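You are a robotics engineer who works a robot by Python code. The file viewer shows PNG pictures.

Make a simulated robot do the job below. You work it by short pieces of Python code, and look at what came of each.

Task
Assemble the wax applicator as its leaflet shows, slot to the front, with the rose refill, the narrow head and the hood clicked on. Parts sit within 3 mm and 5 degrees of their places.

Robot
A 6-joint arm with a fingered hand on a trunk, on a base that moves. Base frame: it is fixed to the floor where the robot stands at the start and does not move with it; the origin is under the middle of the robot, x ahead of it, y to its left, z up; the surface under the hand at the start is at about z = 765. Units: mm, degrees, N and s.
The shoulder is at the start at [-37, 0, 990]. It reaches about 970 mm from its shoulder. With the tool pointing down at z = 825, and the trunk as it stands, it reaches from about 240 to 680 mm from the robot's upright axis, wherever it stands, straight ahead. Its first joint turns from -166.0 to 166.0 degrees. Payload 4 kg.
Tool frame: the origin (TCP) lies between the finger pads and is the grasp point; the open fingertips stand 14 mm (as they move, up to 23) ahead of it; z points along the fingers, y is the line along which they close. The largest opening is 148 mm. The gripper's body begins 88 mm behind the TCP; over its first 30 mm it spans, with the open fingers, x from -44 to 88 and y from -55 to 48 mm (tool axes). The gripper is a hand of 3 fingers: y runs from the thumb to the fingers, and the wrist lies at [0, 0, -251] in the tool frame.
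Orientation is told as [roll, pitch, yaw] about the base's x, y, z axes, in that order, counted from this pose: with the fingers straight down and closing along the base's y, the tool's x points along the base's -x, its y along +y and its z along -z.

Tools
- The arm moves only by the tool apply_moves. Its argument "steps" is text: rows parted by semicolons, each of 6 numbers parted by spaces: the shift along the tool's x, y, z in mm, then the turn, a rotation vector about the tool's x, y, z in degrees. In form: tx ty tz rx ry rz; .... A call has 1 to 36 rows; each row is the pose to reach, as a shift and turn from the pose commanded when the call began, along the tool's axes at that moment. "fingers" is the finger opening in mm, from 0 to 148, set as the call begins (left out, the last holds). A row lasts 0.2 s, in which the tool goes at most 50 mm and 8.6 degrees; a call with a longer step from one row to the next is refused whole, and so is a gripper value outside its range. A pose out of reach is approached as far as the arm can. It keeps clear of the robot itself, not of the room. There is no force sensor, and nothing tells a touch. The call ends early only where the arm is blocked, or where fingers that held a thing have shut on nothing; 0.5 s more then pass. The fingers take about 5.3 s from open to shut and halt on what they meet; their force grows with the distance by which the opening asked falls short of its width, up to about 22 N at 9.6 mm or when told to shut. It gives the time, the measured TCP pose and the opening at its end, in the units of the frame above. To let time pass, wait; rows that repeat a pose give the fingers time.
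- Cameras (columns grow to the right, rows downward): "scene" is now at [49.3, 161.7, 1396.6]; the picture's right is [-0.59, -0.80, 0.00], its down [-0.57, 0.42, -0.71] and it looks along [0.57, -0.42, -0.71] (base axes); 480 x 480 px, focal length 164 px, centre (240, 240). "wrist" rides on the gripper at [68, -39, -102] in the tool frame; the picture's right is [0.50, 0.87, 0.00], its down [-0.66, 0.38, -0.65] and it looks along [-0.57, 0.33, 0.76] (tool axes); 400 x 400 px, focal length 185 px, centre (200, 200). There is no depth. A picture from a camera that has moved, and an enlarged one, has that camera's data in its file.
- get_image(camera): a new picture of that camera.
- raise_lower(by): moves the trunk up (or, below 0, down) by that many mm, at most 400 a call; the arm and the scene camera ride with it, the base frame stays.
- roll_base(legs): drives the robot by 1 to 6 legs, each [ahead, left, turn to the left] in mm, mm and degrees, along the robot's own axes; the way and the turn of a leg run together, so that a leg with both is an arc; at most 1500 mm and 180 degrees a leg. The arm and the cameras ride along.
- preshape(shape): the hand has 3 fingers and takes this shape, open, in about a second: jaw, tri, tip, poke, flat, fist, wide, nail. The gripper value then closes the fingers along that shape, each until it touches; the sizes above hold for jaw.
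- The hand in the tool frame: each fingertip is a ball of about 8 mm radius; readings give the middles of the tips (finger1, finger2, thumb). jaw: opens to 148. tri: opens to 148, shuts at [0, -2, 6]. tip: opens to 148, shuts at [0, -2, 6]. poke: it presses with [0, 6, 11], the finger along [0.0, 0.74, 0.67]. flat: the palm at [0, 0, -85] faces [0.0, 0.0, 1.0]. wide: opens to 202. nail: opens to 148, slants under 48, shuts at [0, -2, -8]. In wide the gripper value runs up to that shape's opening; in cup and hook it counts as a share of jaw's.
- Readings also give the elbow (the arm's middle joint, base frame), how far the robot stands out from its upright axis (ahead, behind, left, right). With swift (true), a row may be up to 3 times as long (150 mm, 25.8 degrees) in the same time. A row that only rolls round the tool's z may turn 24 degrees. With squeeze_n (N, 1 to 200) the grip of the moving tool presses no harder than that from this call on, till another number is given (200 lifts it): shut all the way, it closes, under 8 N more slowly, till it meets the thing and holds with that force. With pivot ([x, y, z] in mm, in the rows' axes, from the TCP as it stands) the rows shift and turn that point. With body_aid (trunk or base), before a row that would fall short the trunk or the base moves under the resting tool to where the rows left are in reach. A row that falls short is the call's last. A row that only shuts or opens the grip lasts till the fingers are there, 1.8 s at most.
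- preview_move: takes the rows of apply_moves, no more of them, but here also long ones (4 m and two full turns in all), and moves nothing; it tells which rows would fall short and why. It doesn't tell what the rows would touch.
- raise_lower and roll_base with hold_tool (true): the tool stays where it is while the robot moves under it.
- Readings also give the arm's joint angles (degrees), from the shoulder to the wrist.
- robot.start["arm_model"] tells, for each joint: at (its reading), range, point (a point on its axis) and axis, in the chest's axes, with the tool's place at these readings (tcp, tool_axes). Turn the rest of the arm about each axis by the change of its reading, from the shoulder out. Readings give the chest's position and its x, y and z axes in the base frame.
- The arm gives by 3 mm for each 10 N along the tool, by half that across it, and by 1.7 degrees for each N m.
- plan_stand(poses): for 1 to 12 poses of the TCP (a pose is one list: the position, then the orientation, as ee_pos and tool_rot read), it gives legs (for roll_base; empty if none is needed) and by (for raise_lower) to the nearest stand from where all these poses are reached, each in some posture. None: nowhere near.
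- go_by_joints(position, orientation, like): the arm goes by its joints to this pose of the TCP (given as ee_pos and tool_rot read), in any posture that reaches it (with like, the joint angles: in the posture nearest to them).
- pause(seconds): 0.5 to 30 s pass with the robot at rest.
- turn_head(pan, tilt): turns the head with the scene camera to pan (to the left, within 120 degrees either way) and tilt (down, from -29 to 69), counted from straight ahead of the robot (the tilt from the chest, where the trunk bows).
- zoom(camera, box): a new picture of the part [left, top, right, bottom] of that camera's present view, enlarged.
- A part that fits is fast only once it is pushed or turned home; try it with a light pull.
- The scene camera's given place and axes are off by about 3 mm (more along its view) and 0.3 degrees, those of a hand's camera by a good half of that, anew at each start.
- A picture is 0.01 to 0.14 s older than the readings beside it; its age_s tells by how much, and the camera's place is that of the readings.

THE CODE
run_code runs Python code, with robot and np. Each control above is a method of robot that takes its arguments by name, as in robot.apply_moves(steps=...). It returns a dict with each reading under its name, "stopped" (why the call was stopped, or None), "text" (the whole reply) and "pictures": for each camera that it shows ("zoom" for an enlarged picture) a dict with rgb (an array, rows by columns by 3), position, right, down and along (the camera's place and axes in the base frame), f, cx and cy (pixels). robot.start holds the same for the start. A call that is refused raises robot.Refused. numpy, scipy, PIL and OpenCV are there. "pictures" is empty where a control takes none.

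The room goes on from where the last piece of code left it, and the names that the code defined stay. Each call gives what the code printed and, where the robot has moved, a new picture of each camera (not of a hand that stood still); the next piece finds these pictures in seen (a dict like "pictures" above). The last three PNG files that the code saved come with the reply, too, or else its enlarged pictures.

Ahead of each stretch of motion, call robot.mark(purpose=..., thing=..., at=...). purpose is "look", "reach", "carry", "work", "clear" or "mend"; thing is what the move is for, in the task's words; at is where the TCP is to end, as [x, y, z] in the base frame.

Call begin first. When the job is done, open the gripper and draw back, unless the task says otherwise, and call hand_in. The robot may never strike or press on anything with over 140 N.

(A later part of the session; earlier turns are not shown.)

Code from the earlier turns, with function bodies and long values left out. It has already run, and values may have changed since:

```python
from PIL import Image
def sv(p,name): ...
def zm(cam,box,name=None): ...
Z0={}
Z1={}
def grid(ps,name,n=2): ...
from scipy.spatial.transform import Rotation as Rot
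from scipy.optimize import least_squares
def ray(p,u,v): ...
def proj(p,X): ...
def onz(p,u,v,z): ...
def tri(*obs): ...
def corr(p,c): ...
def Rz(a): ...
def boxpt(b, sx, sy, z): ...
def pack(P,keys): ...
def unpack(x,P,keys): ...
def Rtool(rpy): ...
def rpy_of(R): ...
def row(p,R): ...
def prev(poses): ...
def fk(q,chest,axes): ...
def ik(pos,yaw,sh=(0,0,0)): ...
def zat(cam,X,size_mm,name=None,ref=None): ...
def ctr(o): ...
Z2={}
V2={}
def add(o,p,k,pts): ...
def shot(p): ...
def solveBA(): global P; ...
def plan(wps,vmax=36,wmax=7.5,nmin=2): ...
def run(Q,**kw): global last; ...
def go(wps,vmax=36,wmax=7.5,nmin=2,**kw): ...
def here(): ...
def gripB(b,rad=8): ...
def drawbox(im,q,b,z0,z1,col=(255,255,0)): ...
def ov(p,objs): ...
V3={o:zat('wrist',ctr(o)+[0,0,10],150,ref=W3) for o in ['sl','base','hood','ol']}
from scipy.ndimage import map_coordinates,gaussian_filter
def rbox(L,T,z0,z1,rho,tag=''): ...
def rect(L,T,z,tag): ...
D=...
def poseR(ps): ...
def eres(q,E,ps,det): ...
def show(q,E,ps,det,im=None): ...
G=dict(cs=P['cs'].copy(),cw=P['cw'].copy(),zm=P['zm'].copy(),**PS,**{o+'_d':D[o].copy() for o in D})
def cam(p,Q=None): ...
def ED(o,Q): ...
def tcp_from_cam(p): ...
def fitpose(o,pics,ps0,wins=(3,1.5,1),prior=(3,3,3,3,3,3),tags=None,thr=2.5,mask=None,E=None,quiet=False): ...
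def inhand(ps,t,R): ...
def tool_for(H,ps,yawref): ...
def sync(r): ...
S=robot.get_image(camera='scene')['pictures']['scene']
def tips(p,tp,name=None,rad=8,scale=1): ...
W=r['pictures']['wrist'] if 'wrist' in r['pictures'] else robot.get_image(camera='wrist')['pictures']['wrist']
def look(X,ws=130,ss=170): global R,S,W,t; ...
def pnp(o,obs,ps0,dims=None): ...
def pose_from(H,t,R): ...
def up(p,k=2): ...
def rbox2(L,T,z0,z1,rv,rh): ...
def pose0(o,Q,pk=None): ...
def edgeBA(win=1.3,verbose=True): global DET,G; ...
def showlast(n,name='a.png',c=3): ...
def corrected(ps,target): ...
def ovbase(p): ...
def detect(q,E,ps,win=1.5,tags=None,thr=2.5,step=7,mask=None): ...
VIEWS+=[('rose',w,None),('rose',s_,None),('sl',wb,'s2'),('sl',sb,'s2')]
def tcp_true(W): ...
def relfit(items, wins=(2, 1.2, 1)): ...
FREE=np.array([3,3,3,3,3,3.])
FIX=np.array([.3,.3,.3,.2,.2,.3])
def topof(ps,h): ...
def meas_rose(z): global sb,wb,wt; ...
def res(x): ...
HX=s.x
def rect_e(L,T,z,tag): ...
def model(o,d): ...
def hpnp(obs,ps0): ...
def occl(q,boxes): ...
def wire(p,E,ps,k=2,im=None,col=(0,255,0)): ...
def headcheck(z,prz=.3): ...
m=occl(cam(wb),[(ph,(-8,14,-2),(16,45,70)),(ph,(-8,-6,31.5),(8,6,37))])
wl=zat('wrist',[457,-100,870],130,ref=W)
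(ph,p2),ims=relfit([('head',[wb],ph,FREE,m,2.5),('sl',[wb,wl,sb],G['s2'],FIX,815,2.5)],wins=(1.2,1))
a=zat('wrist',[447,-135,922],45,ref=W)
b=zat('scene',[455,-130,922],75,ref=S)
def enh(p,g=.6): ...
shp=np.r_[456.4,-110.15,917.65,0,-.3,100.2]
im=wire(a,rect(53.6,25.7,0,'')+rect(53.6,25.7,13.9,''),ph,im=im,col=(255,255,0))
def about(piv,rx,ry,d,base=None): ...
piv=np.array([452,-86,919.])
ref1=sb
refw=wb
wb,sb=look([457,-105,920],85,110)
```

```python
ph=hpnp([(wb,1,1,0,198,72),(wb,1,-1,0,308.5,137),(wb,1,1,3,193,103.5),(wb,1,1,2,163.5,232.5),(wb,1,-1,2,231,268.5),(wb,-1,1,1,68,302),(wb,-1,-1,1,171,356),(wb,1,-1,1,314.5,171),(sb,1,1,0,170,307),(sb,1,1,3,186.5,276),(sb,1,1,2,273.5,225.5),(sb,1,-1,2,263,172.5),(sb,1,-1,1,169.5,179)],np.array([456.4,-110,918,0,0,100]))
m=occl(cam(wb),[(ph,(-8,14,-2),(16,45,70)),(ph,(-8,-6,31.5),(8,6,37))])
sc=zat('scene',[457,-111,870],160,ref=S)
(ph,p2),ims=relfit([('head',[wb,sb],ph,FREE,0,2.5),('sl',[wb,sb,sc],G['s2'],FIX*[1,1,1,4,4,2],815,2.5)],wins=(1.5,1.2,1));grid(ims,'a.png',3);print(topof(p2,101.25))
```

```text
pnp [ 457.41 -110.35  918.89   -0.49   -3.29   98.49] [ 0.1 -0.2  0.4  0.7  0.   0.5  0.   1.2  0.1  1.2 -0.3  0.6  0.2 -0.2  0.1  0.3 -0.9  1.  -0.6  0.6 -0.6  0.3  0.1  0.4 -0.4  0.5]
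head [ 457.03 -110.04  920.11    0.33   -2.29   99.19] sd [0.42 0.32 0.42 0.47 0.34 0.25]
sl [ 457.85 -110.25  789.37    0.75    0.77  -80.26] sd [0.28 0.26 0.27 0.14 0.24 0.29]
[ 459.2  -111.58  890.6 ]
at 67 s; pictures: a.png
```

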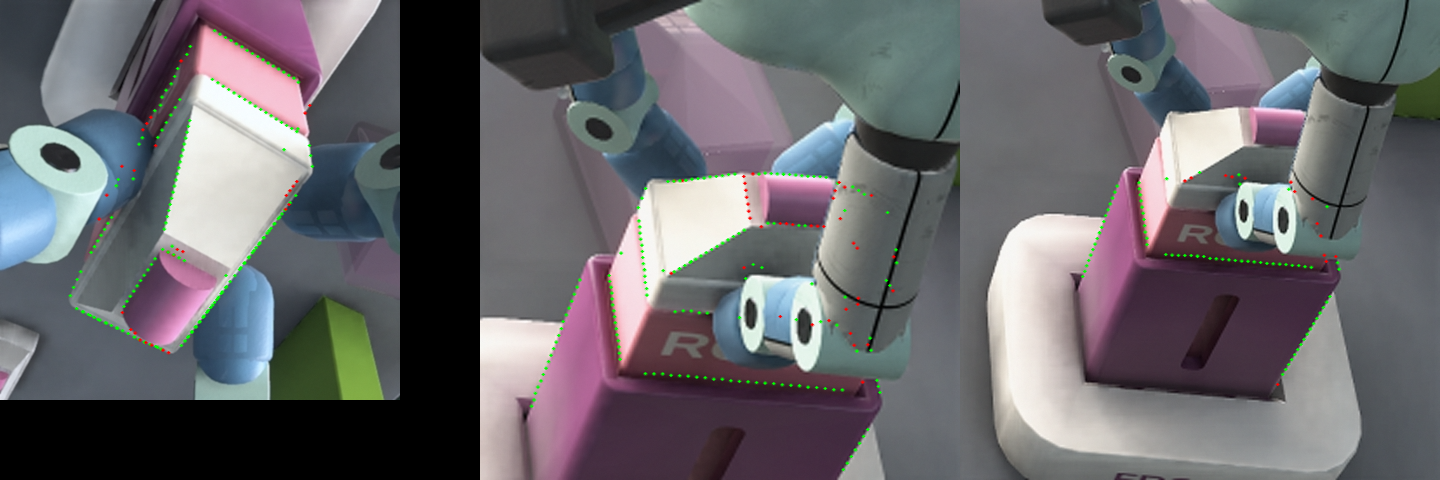

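```python
piv=np.array([445,-112,918.])
ref1=sb;refw=wb
r=run([about(piv,0,1.2,[-.3,.1,.3]),about(piv,0,2.4,[-.7,.3,.3]),about(piv,0,3.6,[-1.1,.4,0])])
wb,sb=look([457,-105,920],85,110)
grid([up(ref1),up(sb)],'a.png');grid([up(refw),up(wb)],'b.png')
sc=zat('scene',[457,-111,870],160,ref=S)
(ph,p2),ims=relfit([('head',[wb,sb],[457.5,-110.5,918.5,0,0,99.3],FREE,0,2.5),('sl',[wb,sb,sc],G['s2'],FIX*[1,1,1,4,4,2],815,2.5)],wins=(2,1.5,1.2,1));grid(ims,'c.png',3);print(topof(p2,101.25))
```

```text
rows 3 stopped None | cmd [ 462.9  -103.54  919.87   -6.02    2.56  -79.95] | is [462.7, -103.8, 928.2] [-5.3, 2.6, -80.0] | open 36.5 [[13.2, 12.0, 3.7], [-18.3, 11.9, 0.7], [0.1, -24.3, 4.9]] | q [-16.2, 8.0, 0.0, 103.6, -0.2, 62.4, 6.1] | chest [4.3, -228.9, 994.8]
tcp by camera [ 462.43 -104.58  927.75] [ -5.31   2.49 -80.19]
head [ 455.3  -109.95  922.26    1.58   -1.13   98.91] sd [0.4  0.31 0.39 0.34 0.37 0.25]
sl [ 457.98 -110.27  789.24    0.99    1.    -80.25] sd [0.28 0.26 0.27 0.14 0.23 0.3 ]
[ 459.75 -112.01  890.46]
at 68 s; pictures: scene, wrist, a.png, b.png, c.png
```

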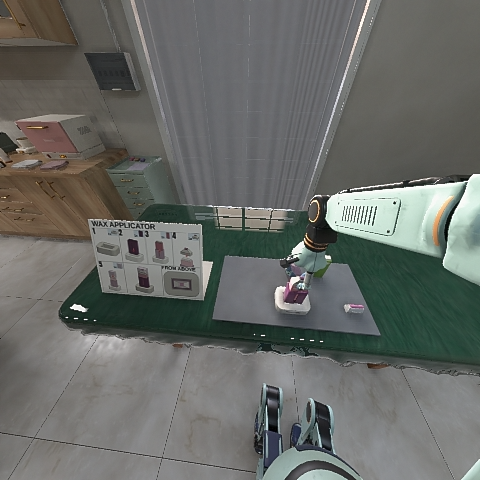

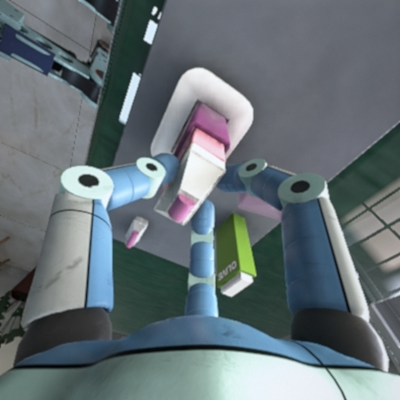

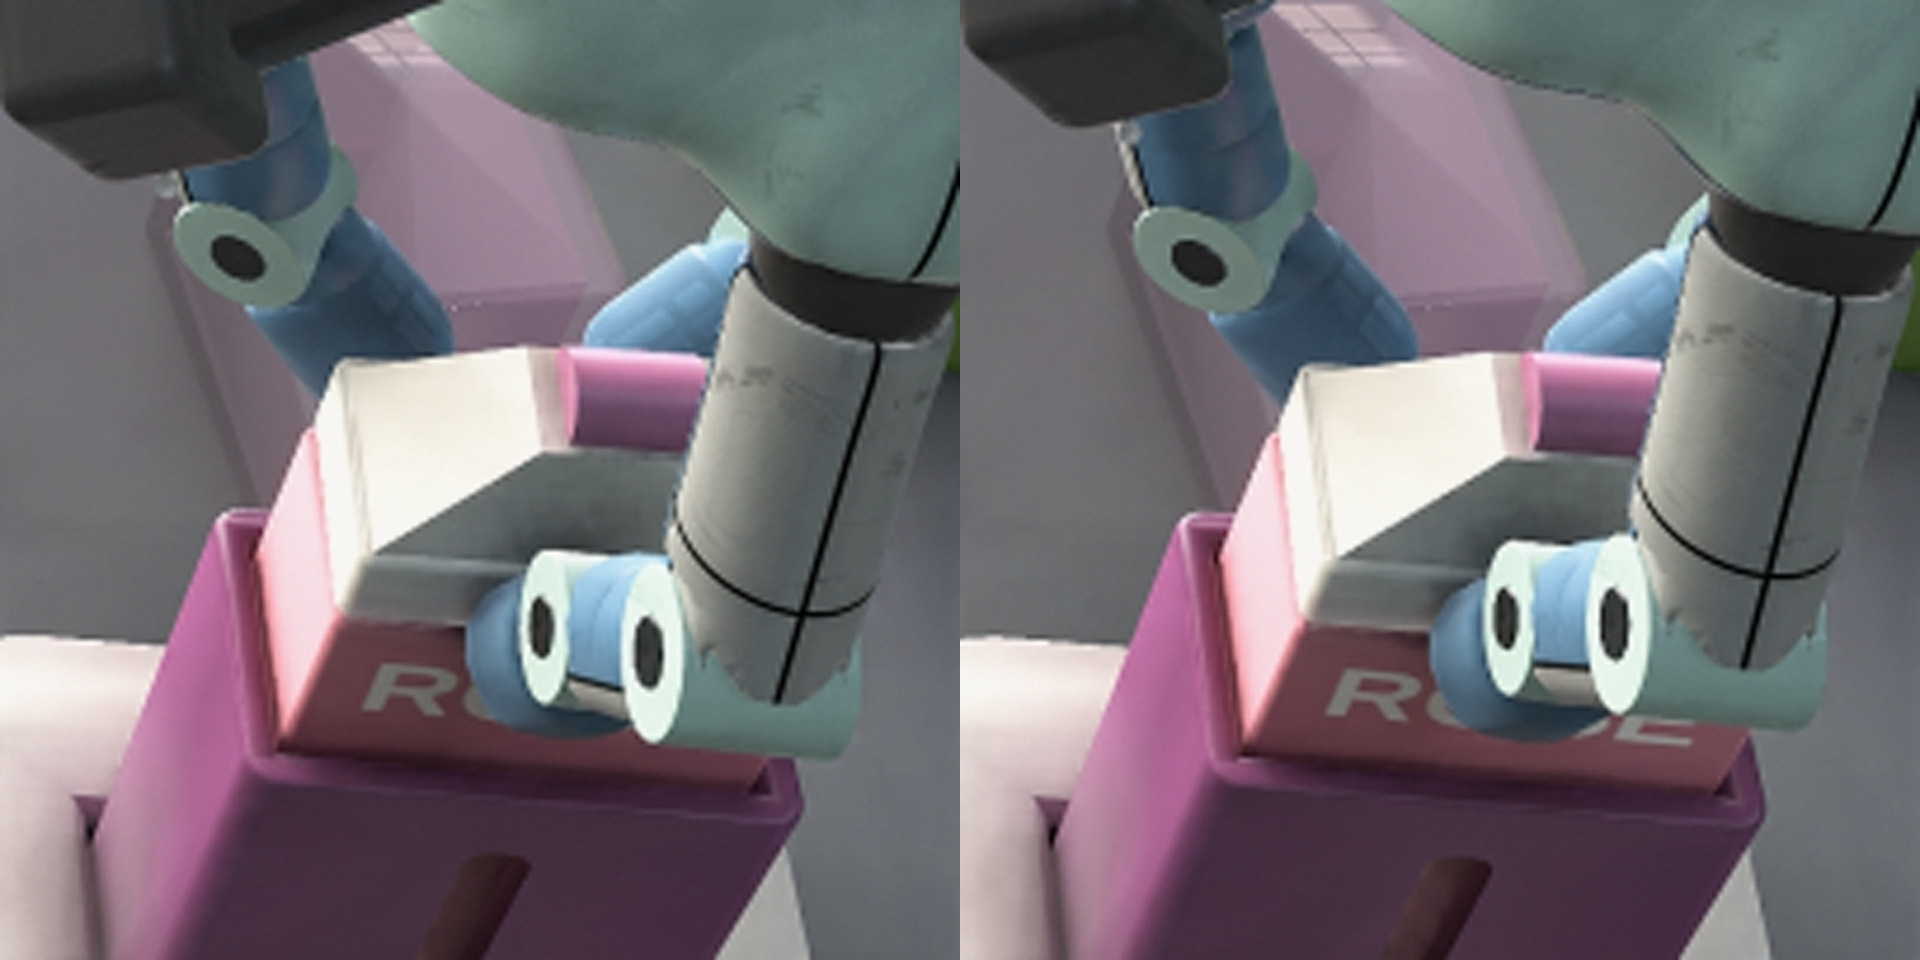

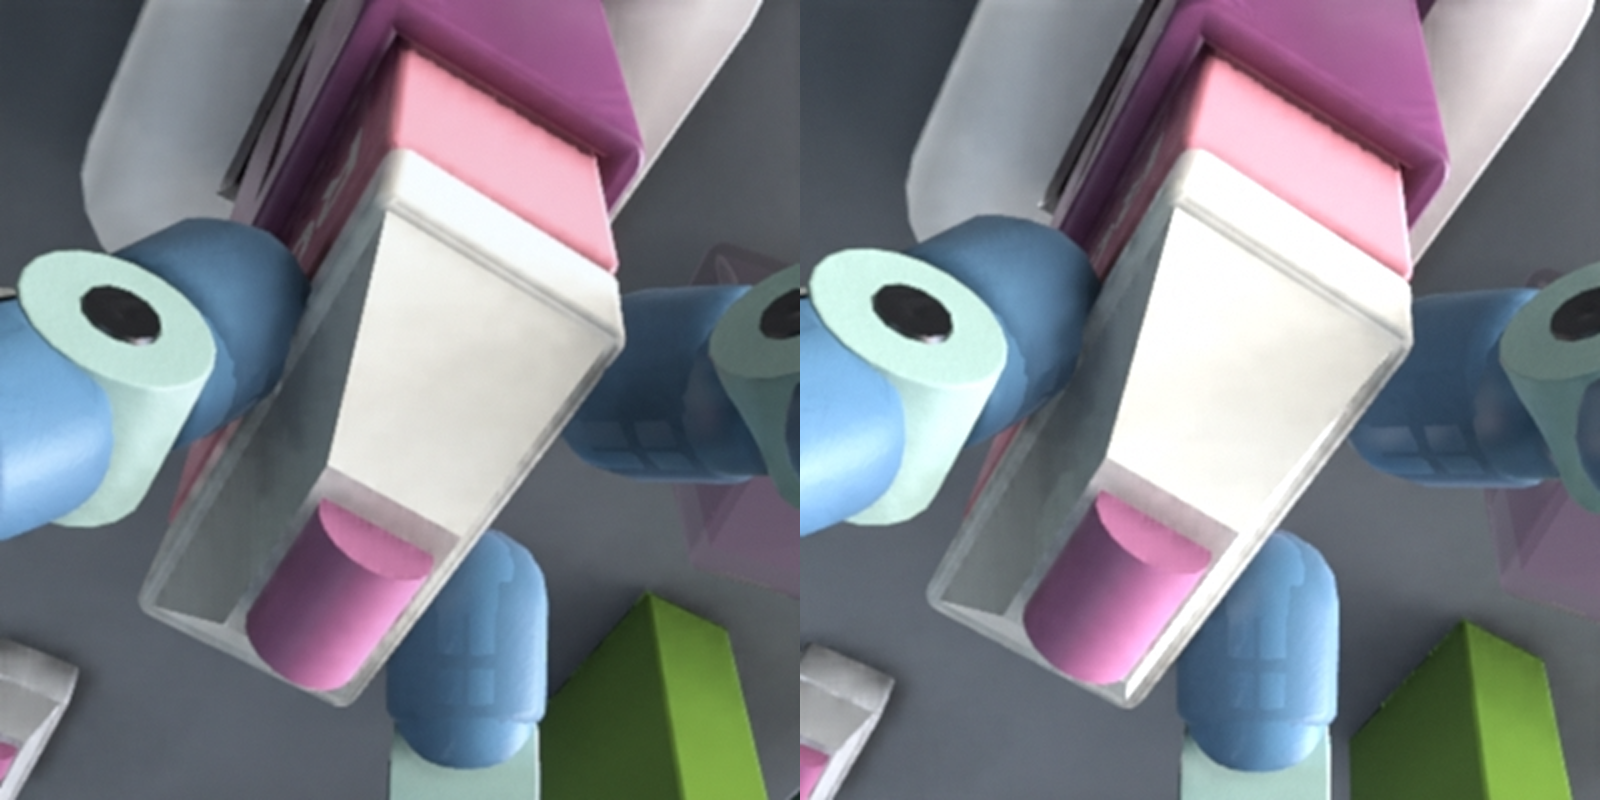

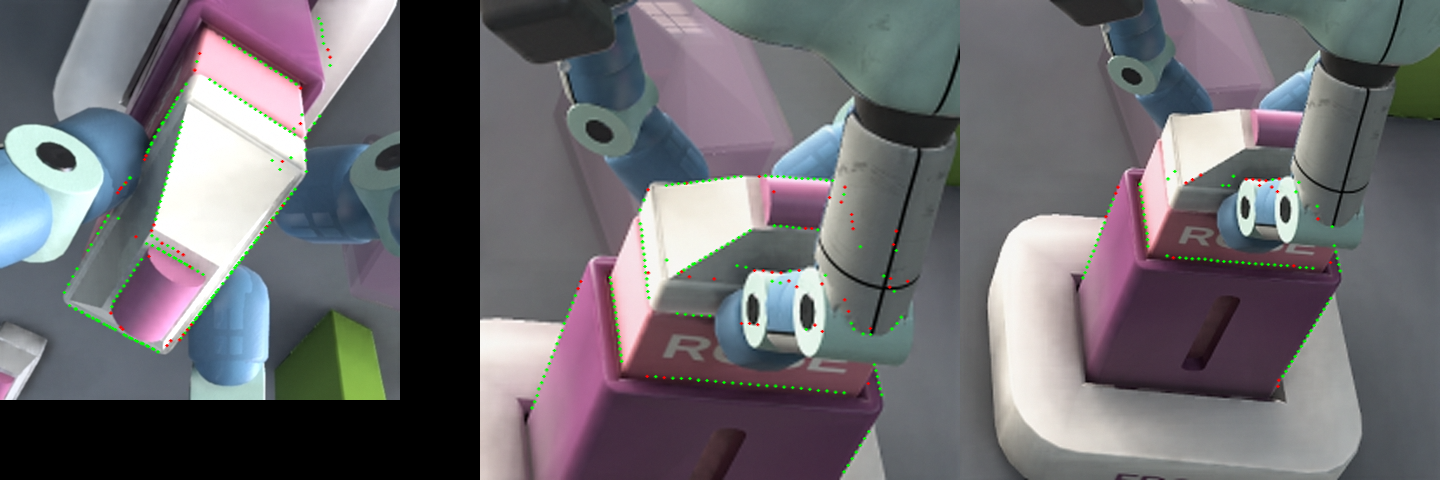

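```python
ref1=sb;refw=wb;h=here()
r=run([h+[-.3,.4,3,.2,0,0],h+[-.7,.9,7,.5,0,0],h+[-.9,1.2,10,.7,0,0],h+[-.9,1.2,12.5,.7,0,0]])
wb,sb=look([457,-105,920],85,110)
grid([up(ref1),up(sb)],'a.png');grid([up(refw),up(wb)],'b.png')
```

```text
rows 4 stopped None | cmd [ 462.   -102.34  932.37   -5.32    2.56  -79.95] | is [460.5, -102.7, 930.5] [-5.1, 2.4, -80.0] | open 35.7 [[11.9, 14.1, 3.0], [-17.9, 12.9, 2.2], [0.1, -24.3, 4.9]] | q [-16.5, 7.2, 0.0, 103.9, -0.4, 62.5, 6.5] | chest [4.5, -229.5, 995.7]
tcp by camera [ 462.36 -104.56  930.95] [ -5.01   2.36 -79.94]
at 69 s; pictures: scene, wrist, a.png, b.png
```

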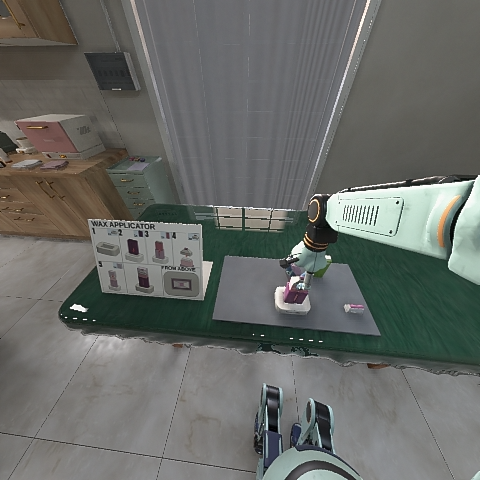

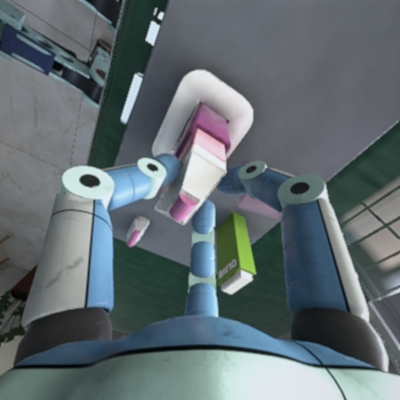

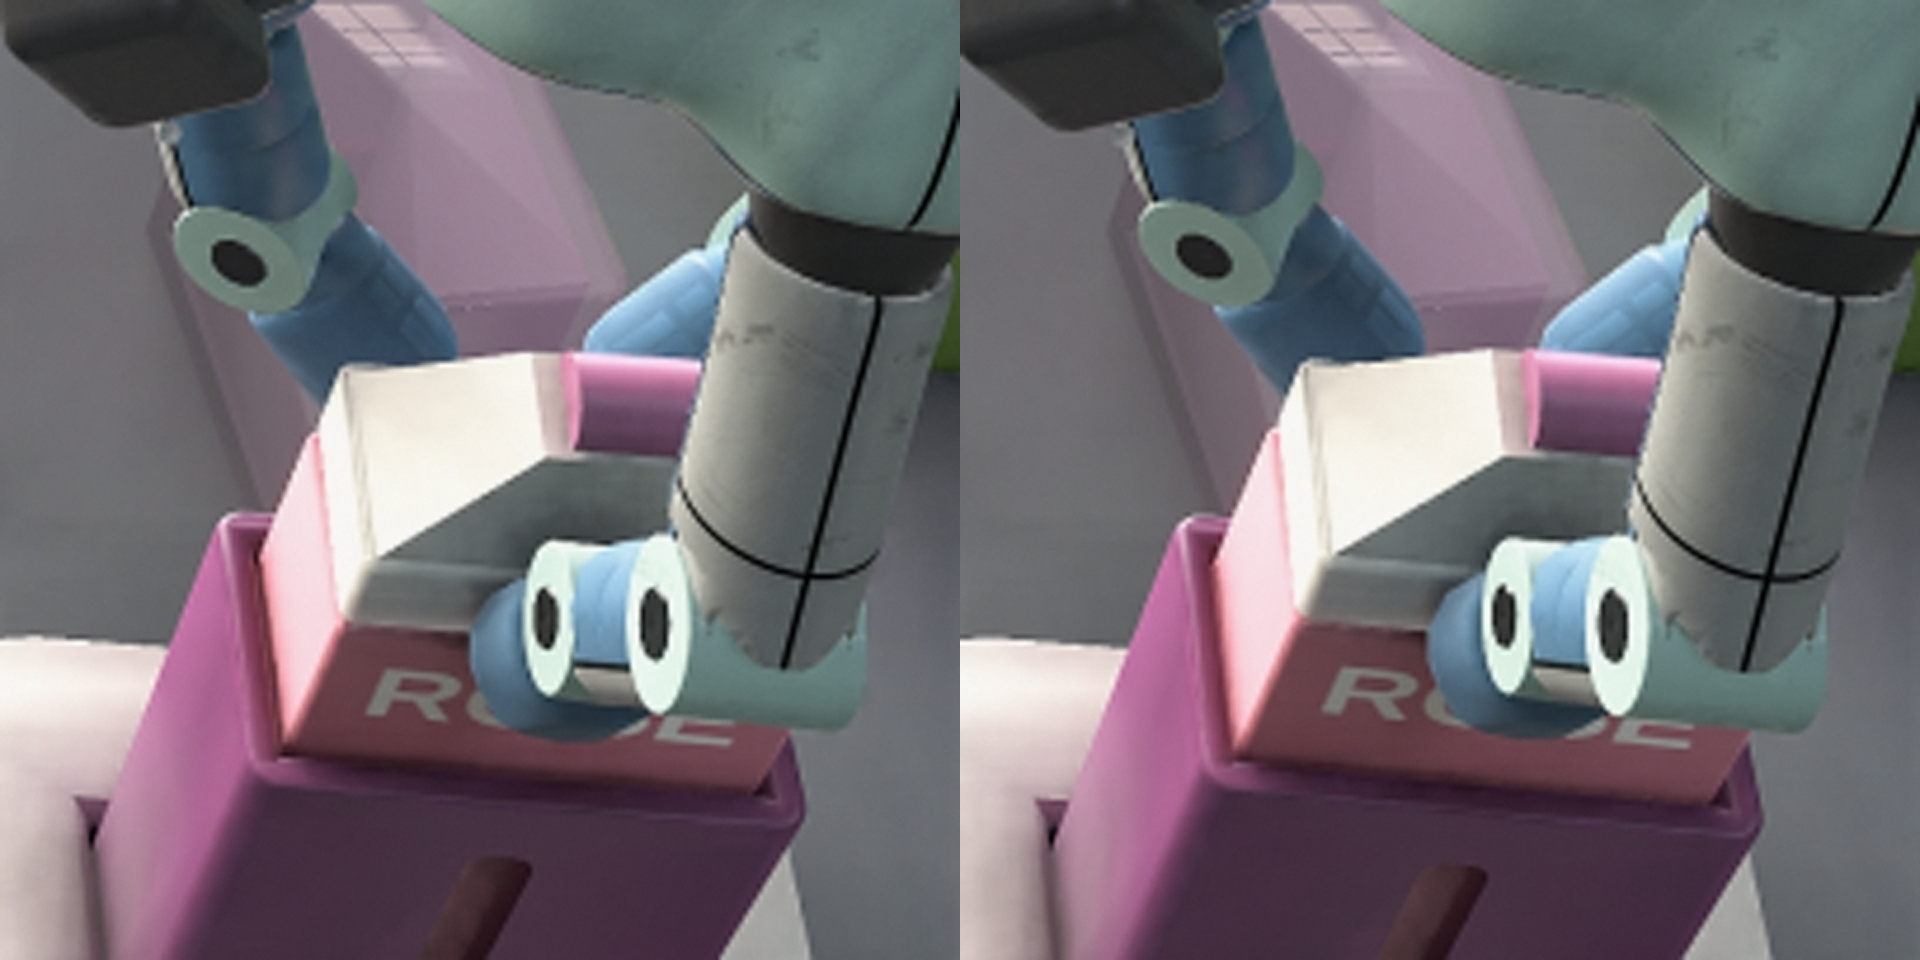

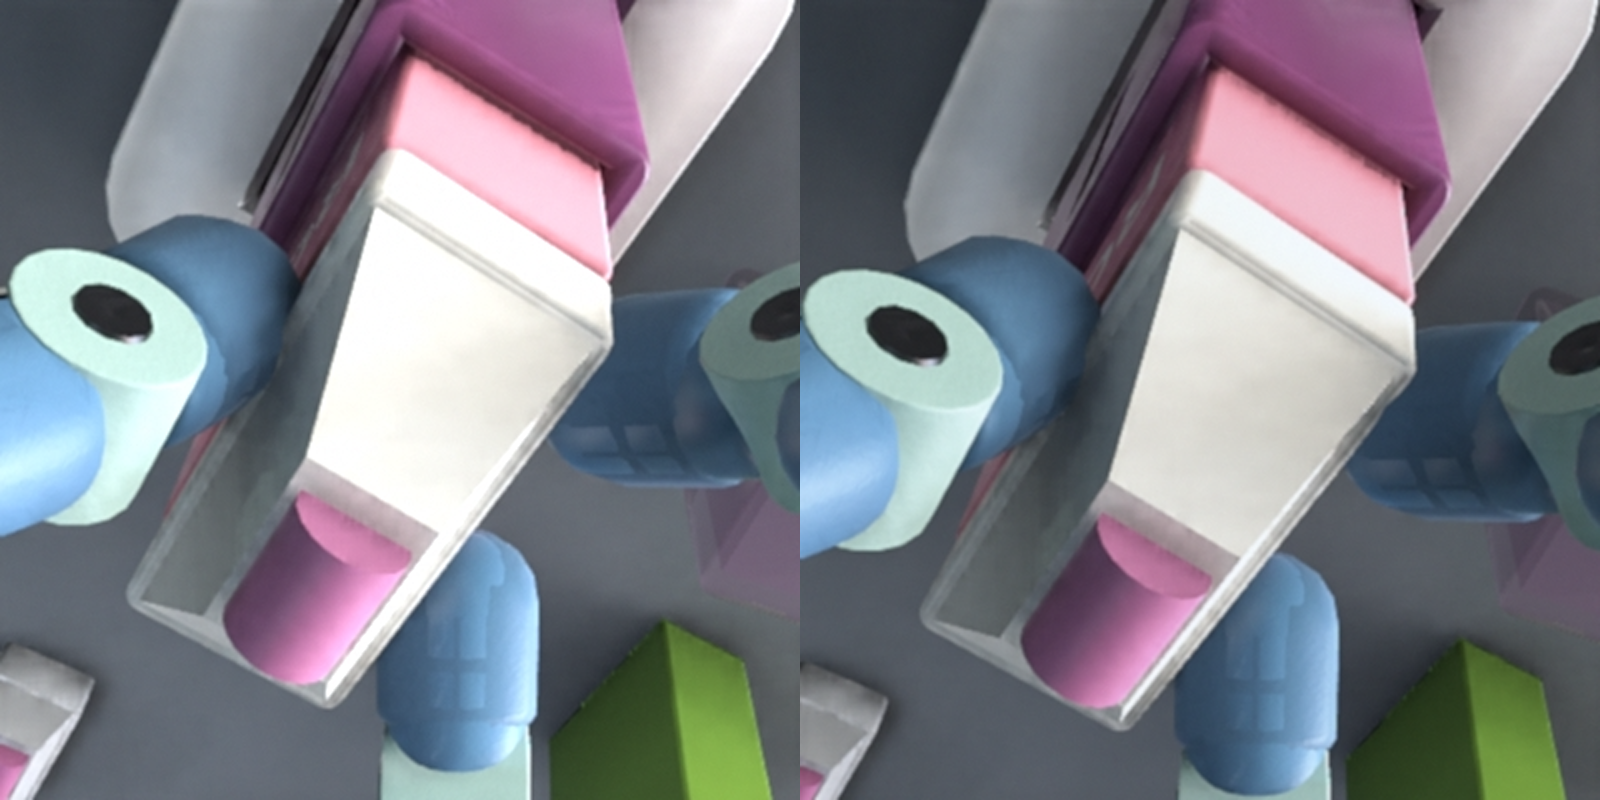

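```python
h=here()
r=run([h+[0,0,-3,0,0,0],h+[0,0,-6.5,0,0,0]])
robot.mark(purpose='clear',thing='narrow head',at=[462,-103,980])
r=run([here()],fingers=76)
DP=np.array([569.8,-108.2,21.5]);yw=DP[2]-180
g=np.r_[DP[:2],0]+Rz(yw)@[0,9.5,0]
robot.mark(purpose='reach',thing='hood',at=[float(g[0]),float(g[1]),842])
h=here()
if r['opening']>70:
    Q=plan([h+[2,-1,50,2,-1,0],np.r_[h[:2]*.45+g[:2]*.55,990,0,0,h[5]*.45+yw*.55],np.r_[h[:2]*.03+g[:2]*.97,955,0,0,yw+3],[g[0]+1,g[1]+1,882,0,0,yw]]);print(Q)
    r=run(Q)
    w,s_=look([DP[0],DP[1],820],140,140)
    sb=zat('scene',[457,-111,920],110,ref=S)
    Image.fromarray(up(w)).save('a.png');Image.fromarray(up(s_)).save('b.png');Image.fromarray(up(sb)).save('c.png')
```

```text
rows 2 stopped None | cmd [ 462.   -102.34  925.87   -5.32    2.56  -79.95] | is [461.1, -103.0, 928.8] [-5.0, 2.4, -80.0] | open 35.6 [[11.9, 14.1, 3.0], [-17.9, 12.9, 2.2], [0.1, -24.3, 4.9]] | q [-16.5, 7.5, 0.0, 104.1, -0.4, 62.0, 6.5] | chest [4.4, -229.5, 995.8]
rows 1 stopped None | cmd [ 462.   -102.34  925.87   -5.32    2.56  -79.95] | is [461.5, -104.5, 925.5] [-5.0, 2.3, -80.1] | open 76.0 [[38.7, 23.0, 4.2], [-40.0, 22.9, 6.4], [-0.4, -46.6, 6.2]] | q [-16.5, 7.6, 0.0, 104.3, -0.4, 61.8, 6.4] | chest [4.6, -229.4, 995.7]
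[[ 462.14 -102.54  939.63   -4.82    2.31  -79.95]
 [ 463.09 -102.99  967.12   -3.82    1.81  -79.95]
 [ 472.54 -104.84  982.77   -2.03    0.95  -84.93]
 [ 482.2  -105.97  985.83   -1.31    0.61  -92.05]
 [ 491.54 -106.97  987.64   -0.81    0.38  -99.19]
 [ 500.81 -107.93  988.83   -0.44    0.2  -106.34]
 [ 510.16 -108.92  989.59   -0.17    0.08 -113.5 ]
 [ 519.75 -110.    989.97   -0.01    0.01 -120.66]
 [ 529.85 -111.3   989.24    0.      0.   -127.83]
 [ 540.14 -112.75  985.89    0.      0.   -134.99]
 [ 550.52 -114.23  980.2     0.      0.   -142.16]
 [ 560.94 -115.67  971.29    0.      0.   -149.32]
 [ 570.73 -116.6   950.64    0.      0.   -156.04]
 [ 573.48 -116.46  916.37    0.      0.   -157.94]
 [ 574.19 -116.22  893.46    0.      0.   -158.43]
 [ 574.28 -116.04  882.      0.      0.   -158.5 ]]
rows 16 stopped None | cmd [ 574.28 -116.04  882.      0.      0.   -158.5 ] | is [573.6, -116.3, 881.6] [-0.1, -0.2, -158.8] | open 76.1 [[40.1, 23.1, 4.9], [-40.0, 22.9, 6.4], [-0.4, -46.6, 6.2]] | q [-12.6, 22.2, 0.0, 88.1, -2.9, 58.6, 82.8] | chest [4.7, -229.4, 995.7]
tcp by camera [ 573.23 -116.17  881.33] [  -0.07   -0.15 -158.85]
at 75 s; pictures: scene, wrist, a.png, b.png, c.png
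```

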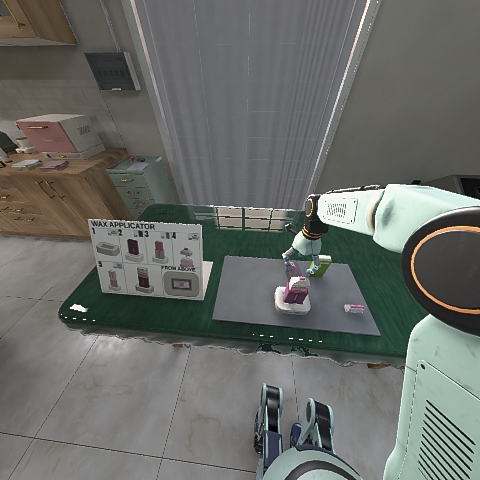

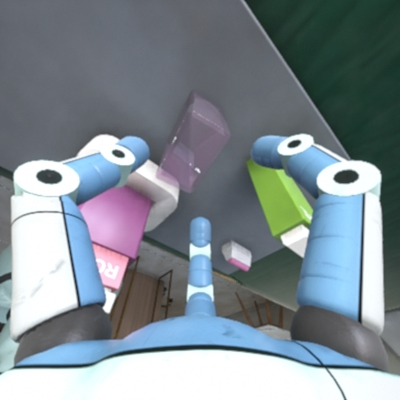

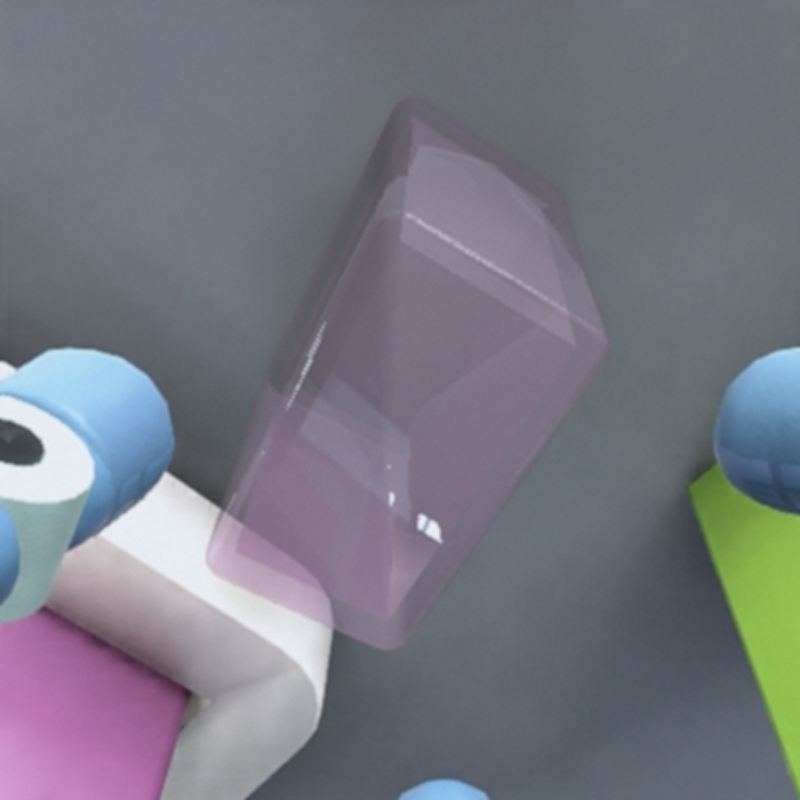

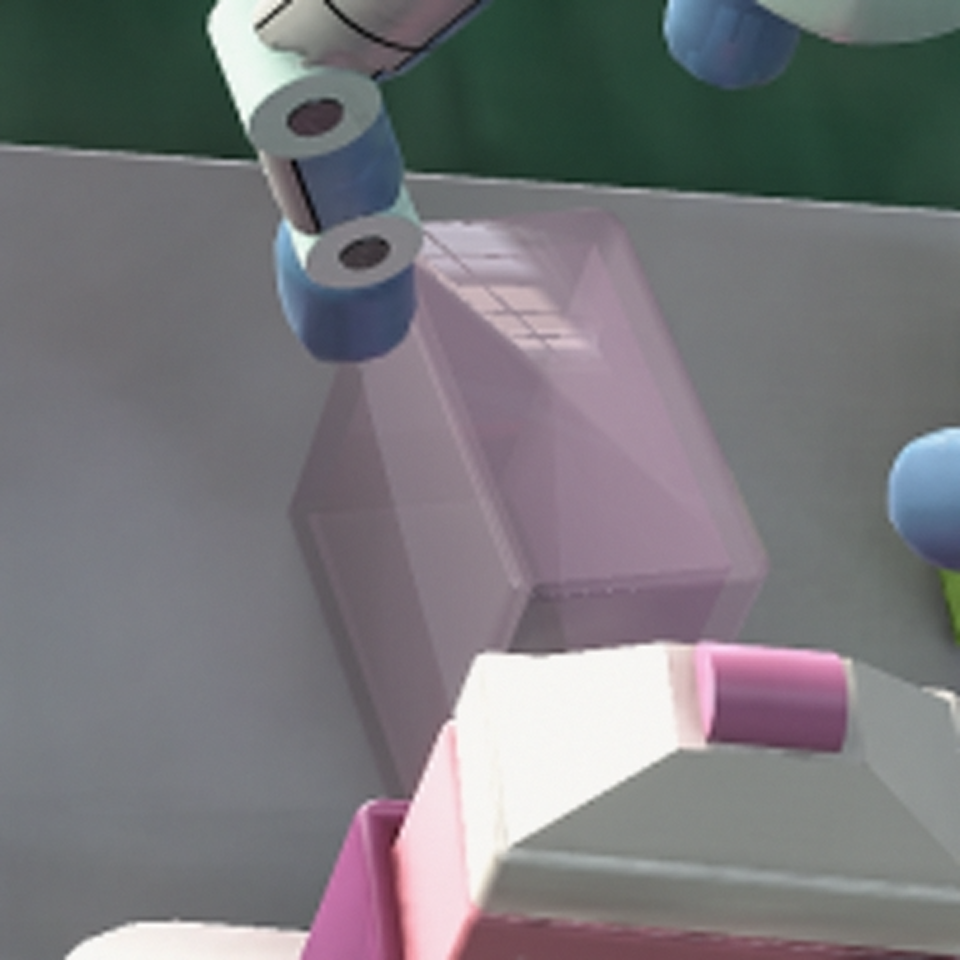

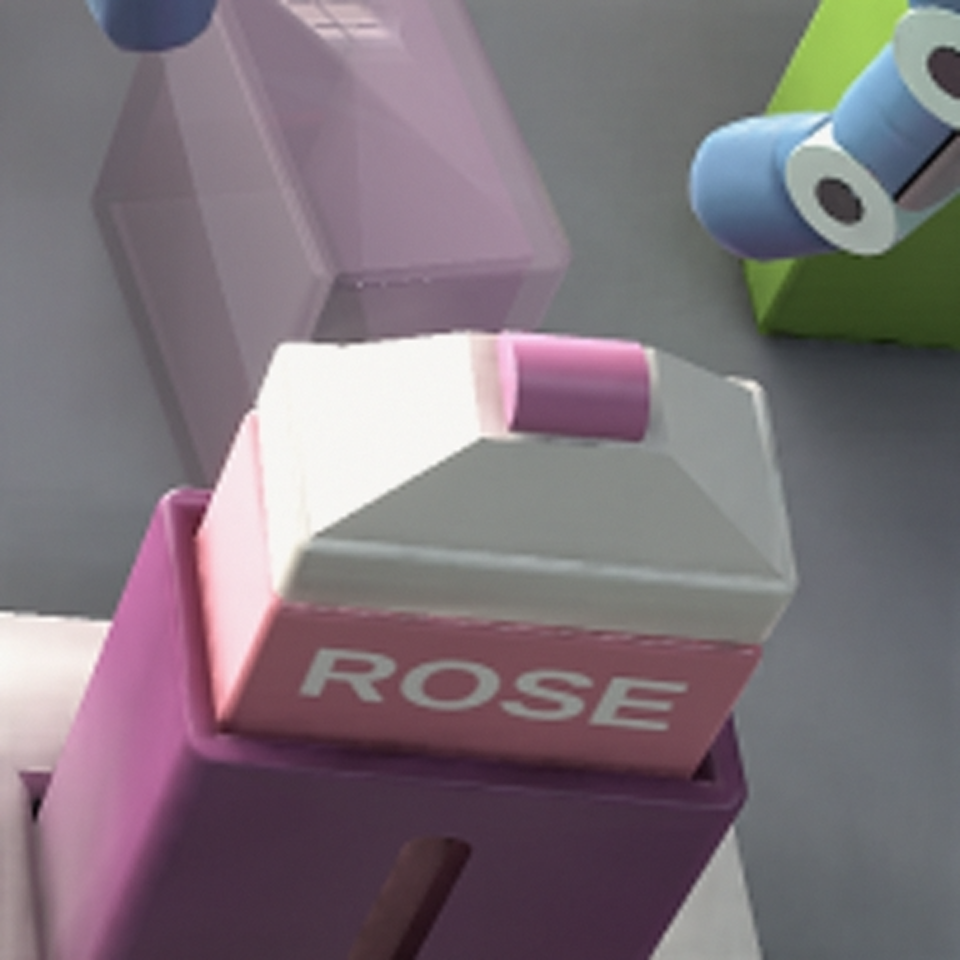

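```python
def chroma(p):
    p=dict(p);a=np.asarray(p['rgb'],float);c=((a[...,0]+a[...,2])/2-a[...,1])*3
    p['_g']=gaussian_filter(np.stack([c,a.mean(2)*.6,c*0],2),(1,1,0));return p
G['hood_d']=np.array([64,35.5,72,2.]);D['hood']=G['hood_d'].copy();G['hood_p']=DP.copy()
VIEWS+=[('hood',chroma(p),None) for p in[Z0['hood'],Z1['hood'],Z0['w2'],Z2['hood'],V2['hood'],V3['hood'],w,s_]]
VIEWS+=[('ol',zat('wrist',ctr('ol'),150,ref=W),None)]
edgeBA(2,False);edgeBA(1.2);showlast(6)
t,R=tcp_true(W);print(t,inhand(pose0('hood',G),t,R)[0])
hp=pose0('hood',G);q=cam(w)
for zz in(68.5,):
  for u,v in[(402,242),(576,346),(389,618),(235,550)]: print('inner top',poseR(hp).T@(onz(q,u/2,v/2,hp[2]+zz)-hp[:3]))
print('inner bottom',poseR(hp).T@(onz(q,414/2,117/2,hp[2])-hp[:3]),poseR(hp).T@(onz(cam(s_),309/2,513/2,hp[2])-hp[:3]))
sc=zat('scene',[457,-111,870],160,ref=S);stack_sb=sb;stack_sc=sc
(ph,p2),ims=relfit([('head',[sb],[457.5,-110.5,917.7,0,0,99.3],np.array([3,3,.2,1,.5,3]),0,2.5),('sl',[sb,sc],G['s2'],FIX*[1,1,1,4,4,2],815,2.5)],wins=(2,1.5,1.2,1));grid(ims,'c.png',2);print(topof(p2,101.25))
```

```text
cs [-1.83 -3.26  3.93  0.07 -0.14  0.1 ] [0.7  1.4  1.49 0.05 0.07 0.07]
cw [-0.58  0.83  1.85 -0.07  0.07  0.01] [0.32 1.21 1.44 0.05 0.06 0.07]
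zm [778.24] [1.93]
base_p [ 456.71 -110.24   99.56] [0.27 0.25 0.14]
h1 [ 453.12 -109.39  826.2     1.5     1.83  -80.62] [0.32 0.28 1.92 0.11 0.11 0.24]
hood_p [ 569.82 -107.69   20.55] [0.32 0.3  0.17]
ol_p [ 610.9  -205.94   99.68] [0.38 0.36 0.17]
rose_p [ 441.95 -228.45  -22.94] [0.3  0.29 0.14]
s2 [ 457.   -109.85  788.87    0.37    0.49  -80.71] [0.57 0.45 1.94 0.23 0.31 0.3 ]
sl_p [537.    -1.27  13.52] [0.33 0.3  0.16]
base_d [69.6  41.61 34.32] [0.18 0.15 0.25]
sl_d [ 64.27  36.27 102.09   2.    57.88  27.75] [0.14 0.11 0.22 1.5  0.19 0.14]
rose_d [ 54.65  26.98 114.83   1.    43.24  15.14 123.93] [0.14 0.09 0.28 1.5  0.18 0.09 0.22]
hood_d [64.18 36.76 72.25  2.  ] [0.16 0.12 0.2  1.5 ]
[ 573.48 -116.44  881.66] [  0.04  -9.34 103.44]
inner top [28.42 13.86 68.5 ]
inner top [ 28.75 -13.92  68.5 ]
inner top [-26.54 -14.2   68.5 ]
inner top [-27.22  14.01  68.5 ]
inner bottom [29.46 14.48  0.  ] [29.89 14.69  0.  ]
head [ 456.34 -109.93  917.69   -0.83   -0.49   98.7 ] sd [0.72 0.42 0.2  0.55 0.4  0.53]
sl [ 456.98 -109.87  788.88    0.48    0.27  -80.78] sd [0.29 0.28 0.29 0.18 0.36 0.34]
[ 457.45 -110.71  890.13]
at 75 s; pictures: a.png, c.png
```

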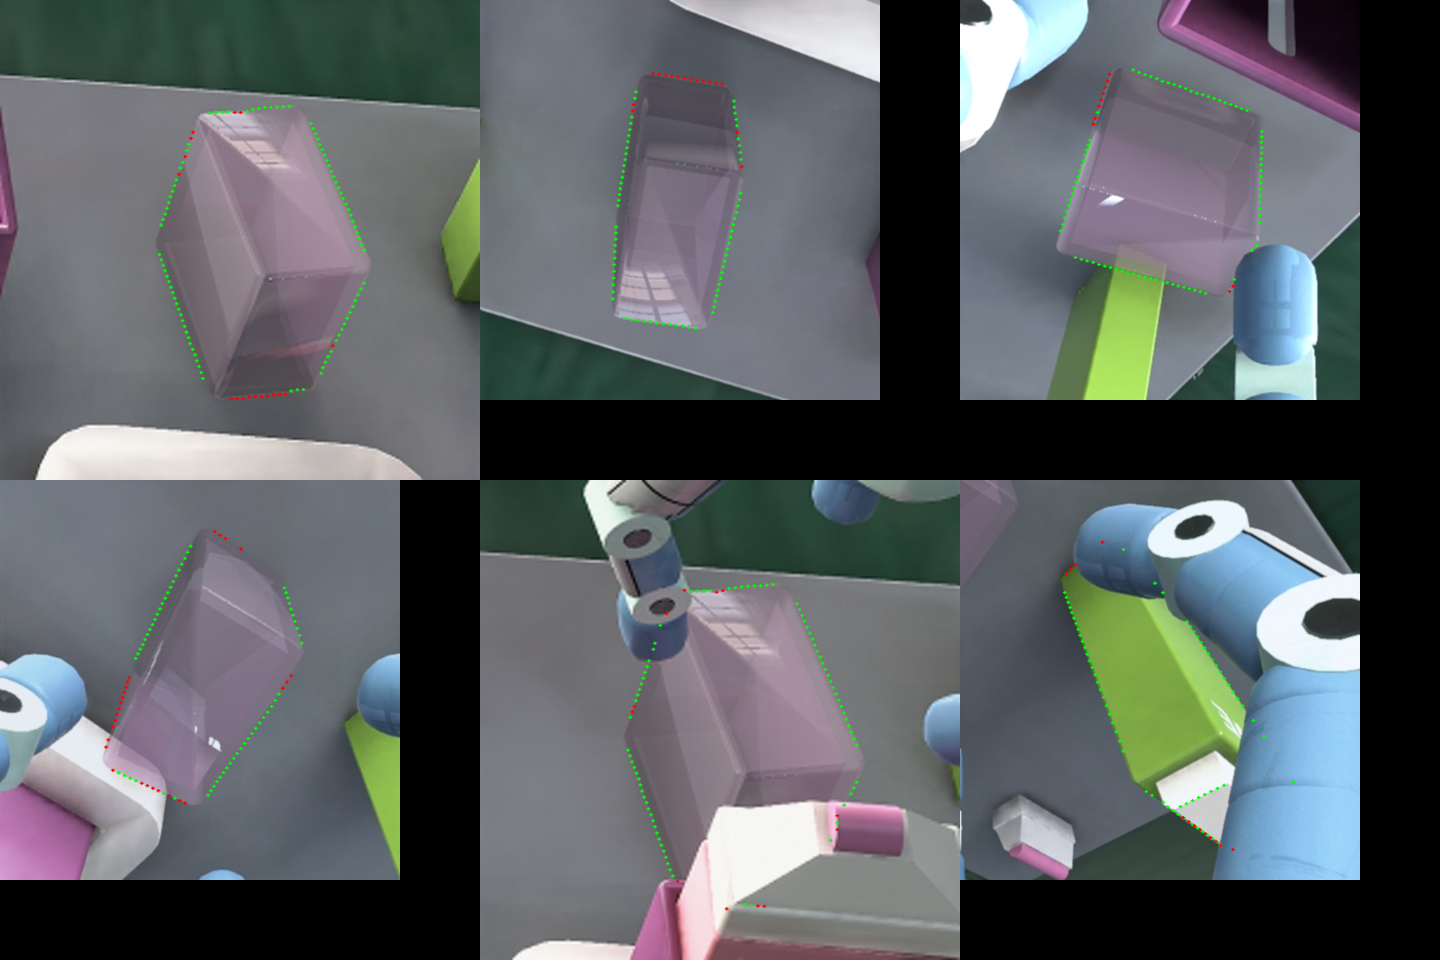

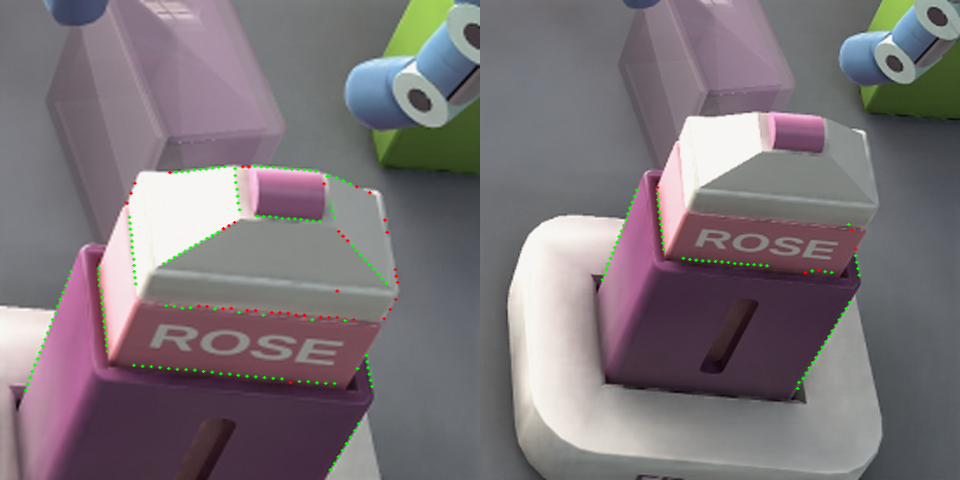

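```python
sb=stack_sb
HOB=[(sb,1,1,2,240.5,218.5),(sb,1,-1,2,235,166),(sb,-1,1,2,332.5,225),(sb,-1,-1,2,328.5,174.5),(sb,-1,1,1,400,292.5),(sb,-1,1,0,382,323.5),(sb,1,1,0,137,300.5),(sb,1,1,3,155.5,269.5),(sb,-1,1,3,391.5,288.5),(sb,1,-1,1,138,170),(sb,-1,-1,1,381,190)]
def hp2(obs,z,tilt=(0,0)):
    def res(x):
        r=[];ps=np.r_[x[:2],z,tilt,x[2]]
        for p,sx,sy,k,u,v in obs:
            L,T_,zz=[(HX[4],HX[5],0),(HX[4],HX[5],HX[6]),(HX[7],HX[8],HX[9]),(HX[10],HX[11],HX[6])][k]
            q=cam(p);X=ps[:3]+poseR(ps)@[sx*L/2,sy*T_/2,zz];r+=list((proj(q,X)[0]-[u,v])*((X-q['position'])@q['along'])/q['f'])
        return np.array(r)
    s=least_squares(res,[457,-110,99.5]);print(s.x,np.round(s.fun,1));return s.x
STK=hp2(HOB,917.7)
r=go([here()+[0,0,-40,0,0.1,-.5]],vmax=22)
r=run([here()]*3,fingers=0,squeeze_n=13)
w,s_=look([DP[0],DP[1],825],120,140)
ps,ims=fitpose('hood',[chroma(w),chroma(s_)],pose0('hood',G),wins=(5,3,1.5,1),thr=1.5);H=inhand(ps,t,R);print(H[0]);grid([up(i) for i in ims],'a.png')
```

```text
[ 456.46 -109.82   98.86] [ 0.7 -1.1  0.1 -0.8  1.  -0.7 -0.4 -0.8 -0.5  0.5 -0.6  0.6  0.3  0.7  0.3 -0.3 -0.   0.3  0.2  0.7 -1.1  1. ]
rows 4 stopped None | cmd [ 574.28 -116.04  842.      0.      0.1  -159.  ] | is [573.8, -116.5, 841.1] [-0.1, 0.1, -159.2] | open 76.1 [[40.1, 23.1, 4.9], [-40.0, 22.9, 6.4], [-0.4, -46.6, 6.2]] | q [-12.4, 25.0, 0.0, 90.7, -3.0, 53.0, 83.2] | chest [4.6, -229.4, 995.7]
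rows 3 stopped None | cmd [ 574.28 -116.04  842.      0.      0.1  -159.  ] | is [573.9, -116.4, 841.3] [0.0, 0.1, -159.2] | open 47.0 [[20.7, 14.1, 2.8], [-21.6, 14.9, 4.3], [0.1, -32.8, 6.3]] | q [-12.4, 25.0, 0.0, 90.7, -3.0, 53.0, 83.1] | chest [4.6, -229.4, 995.7]
tcp by camera [ 572.75 -117.45  841.32] [  -0.07    0.03 -159.2 ]
hood pose [ 571.49 -110.33  779.67   -2.26   -1.14   22.27] sd [0.16 0.11 0.15 0.15 0.26 0.21]
[ 1.32 -7.01 61.66]
at 78 s; pictures: scene, wrist, a.png
```

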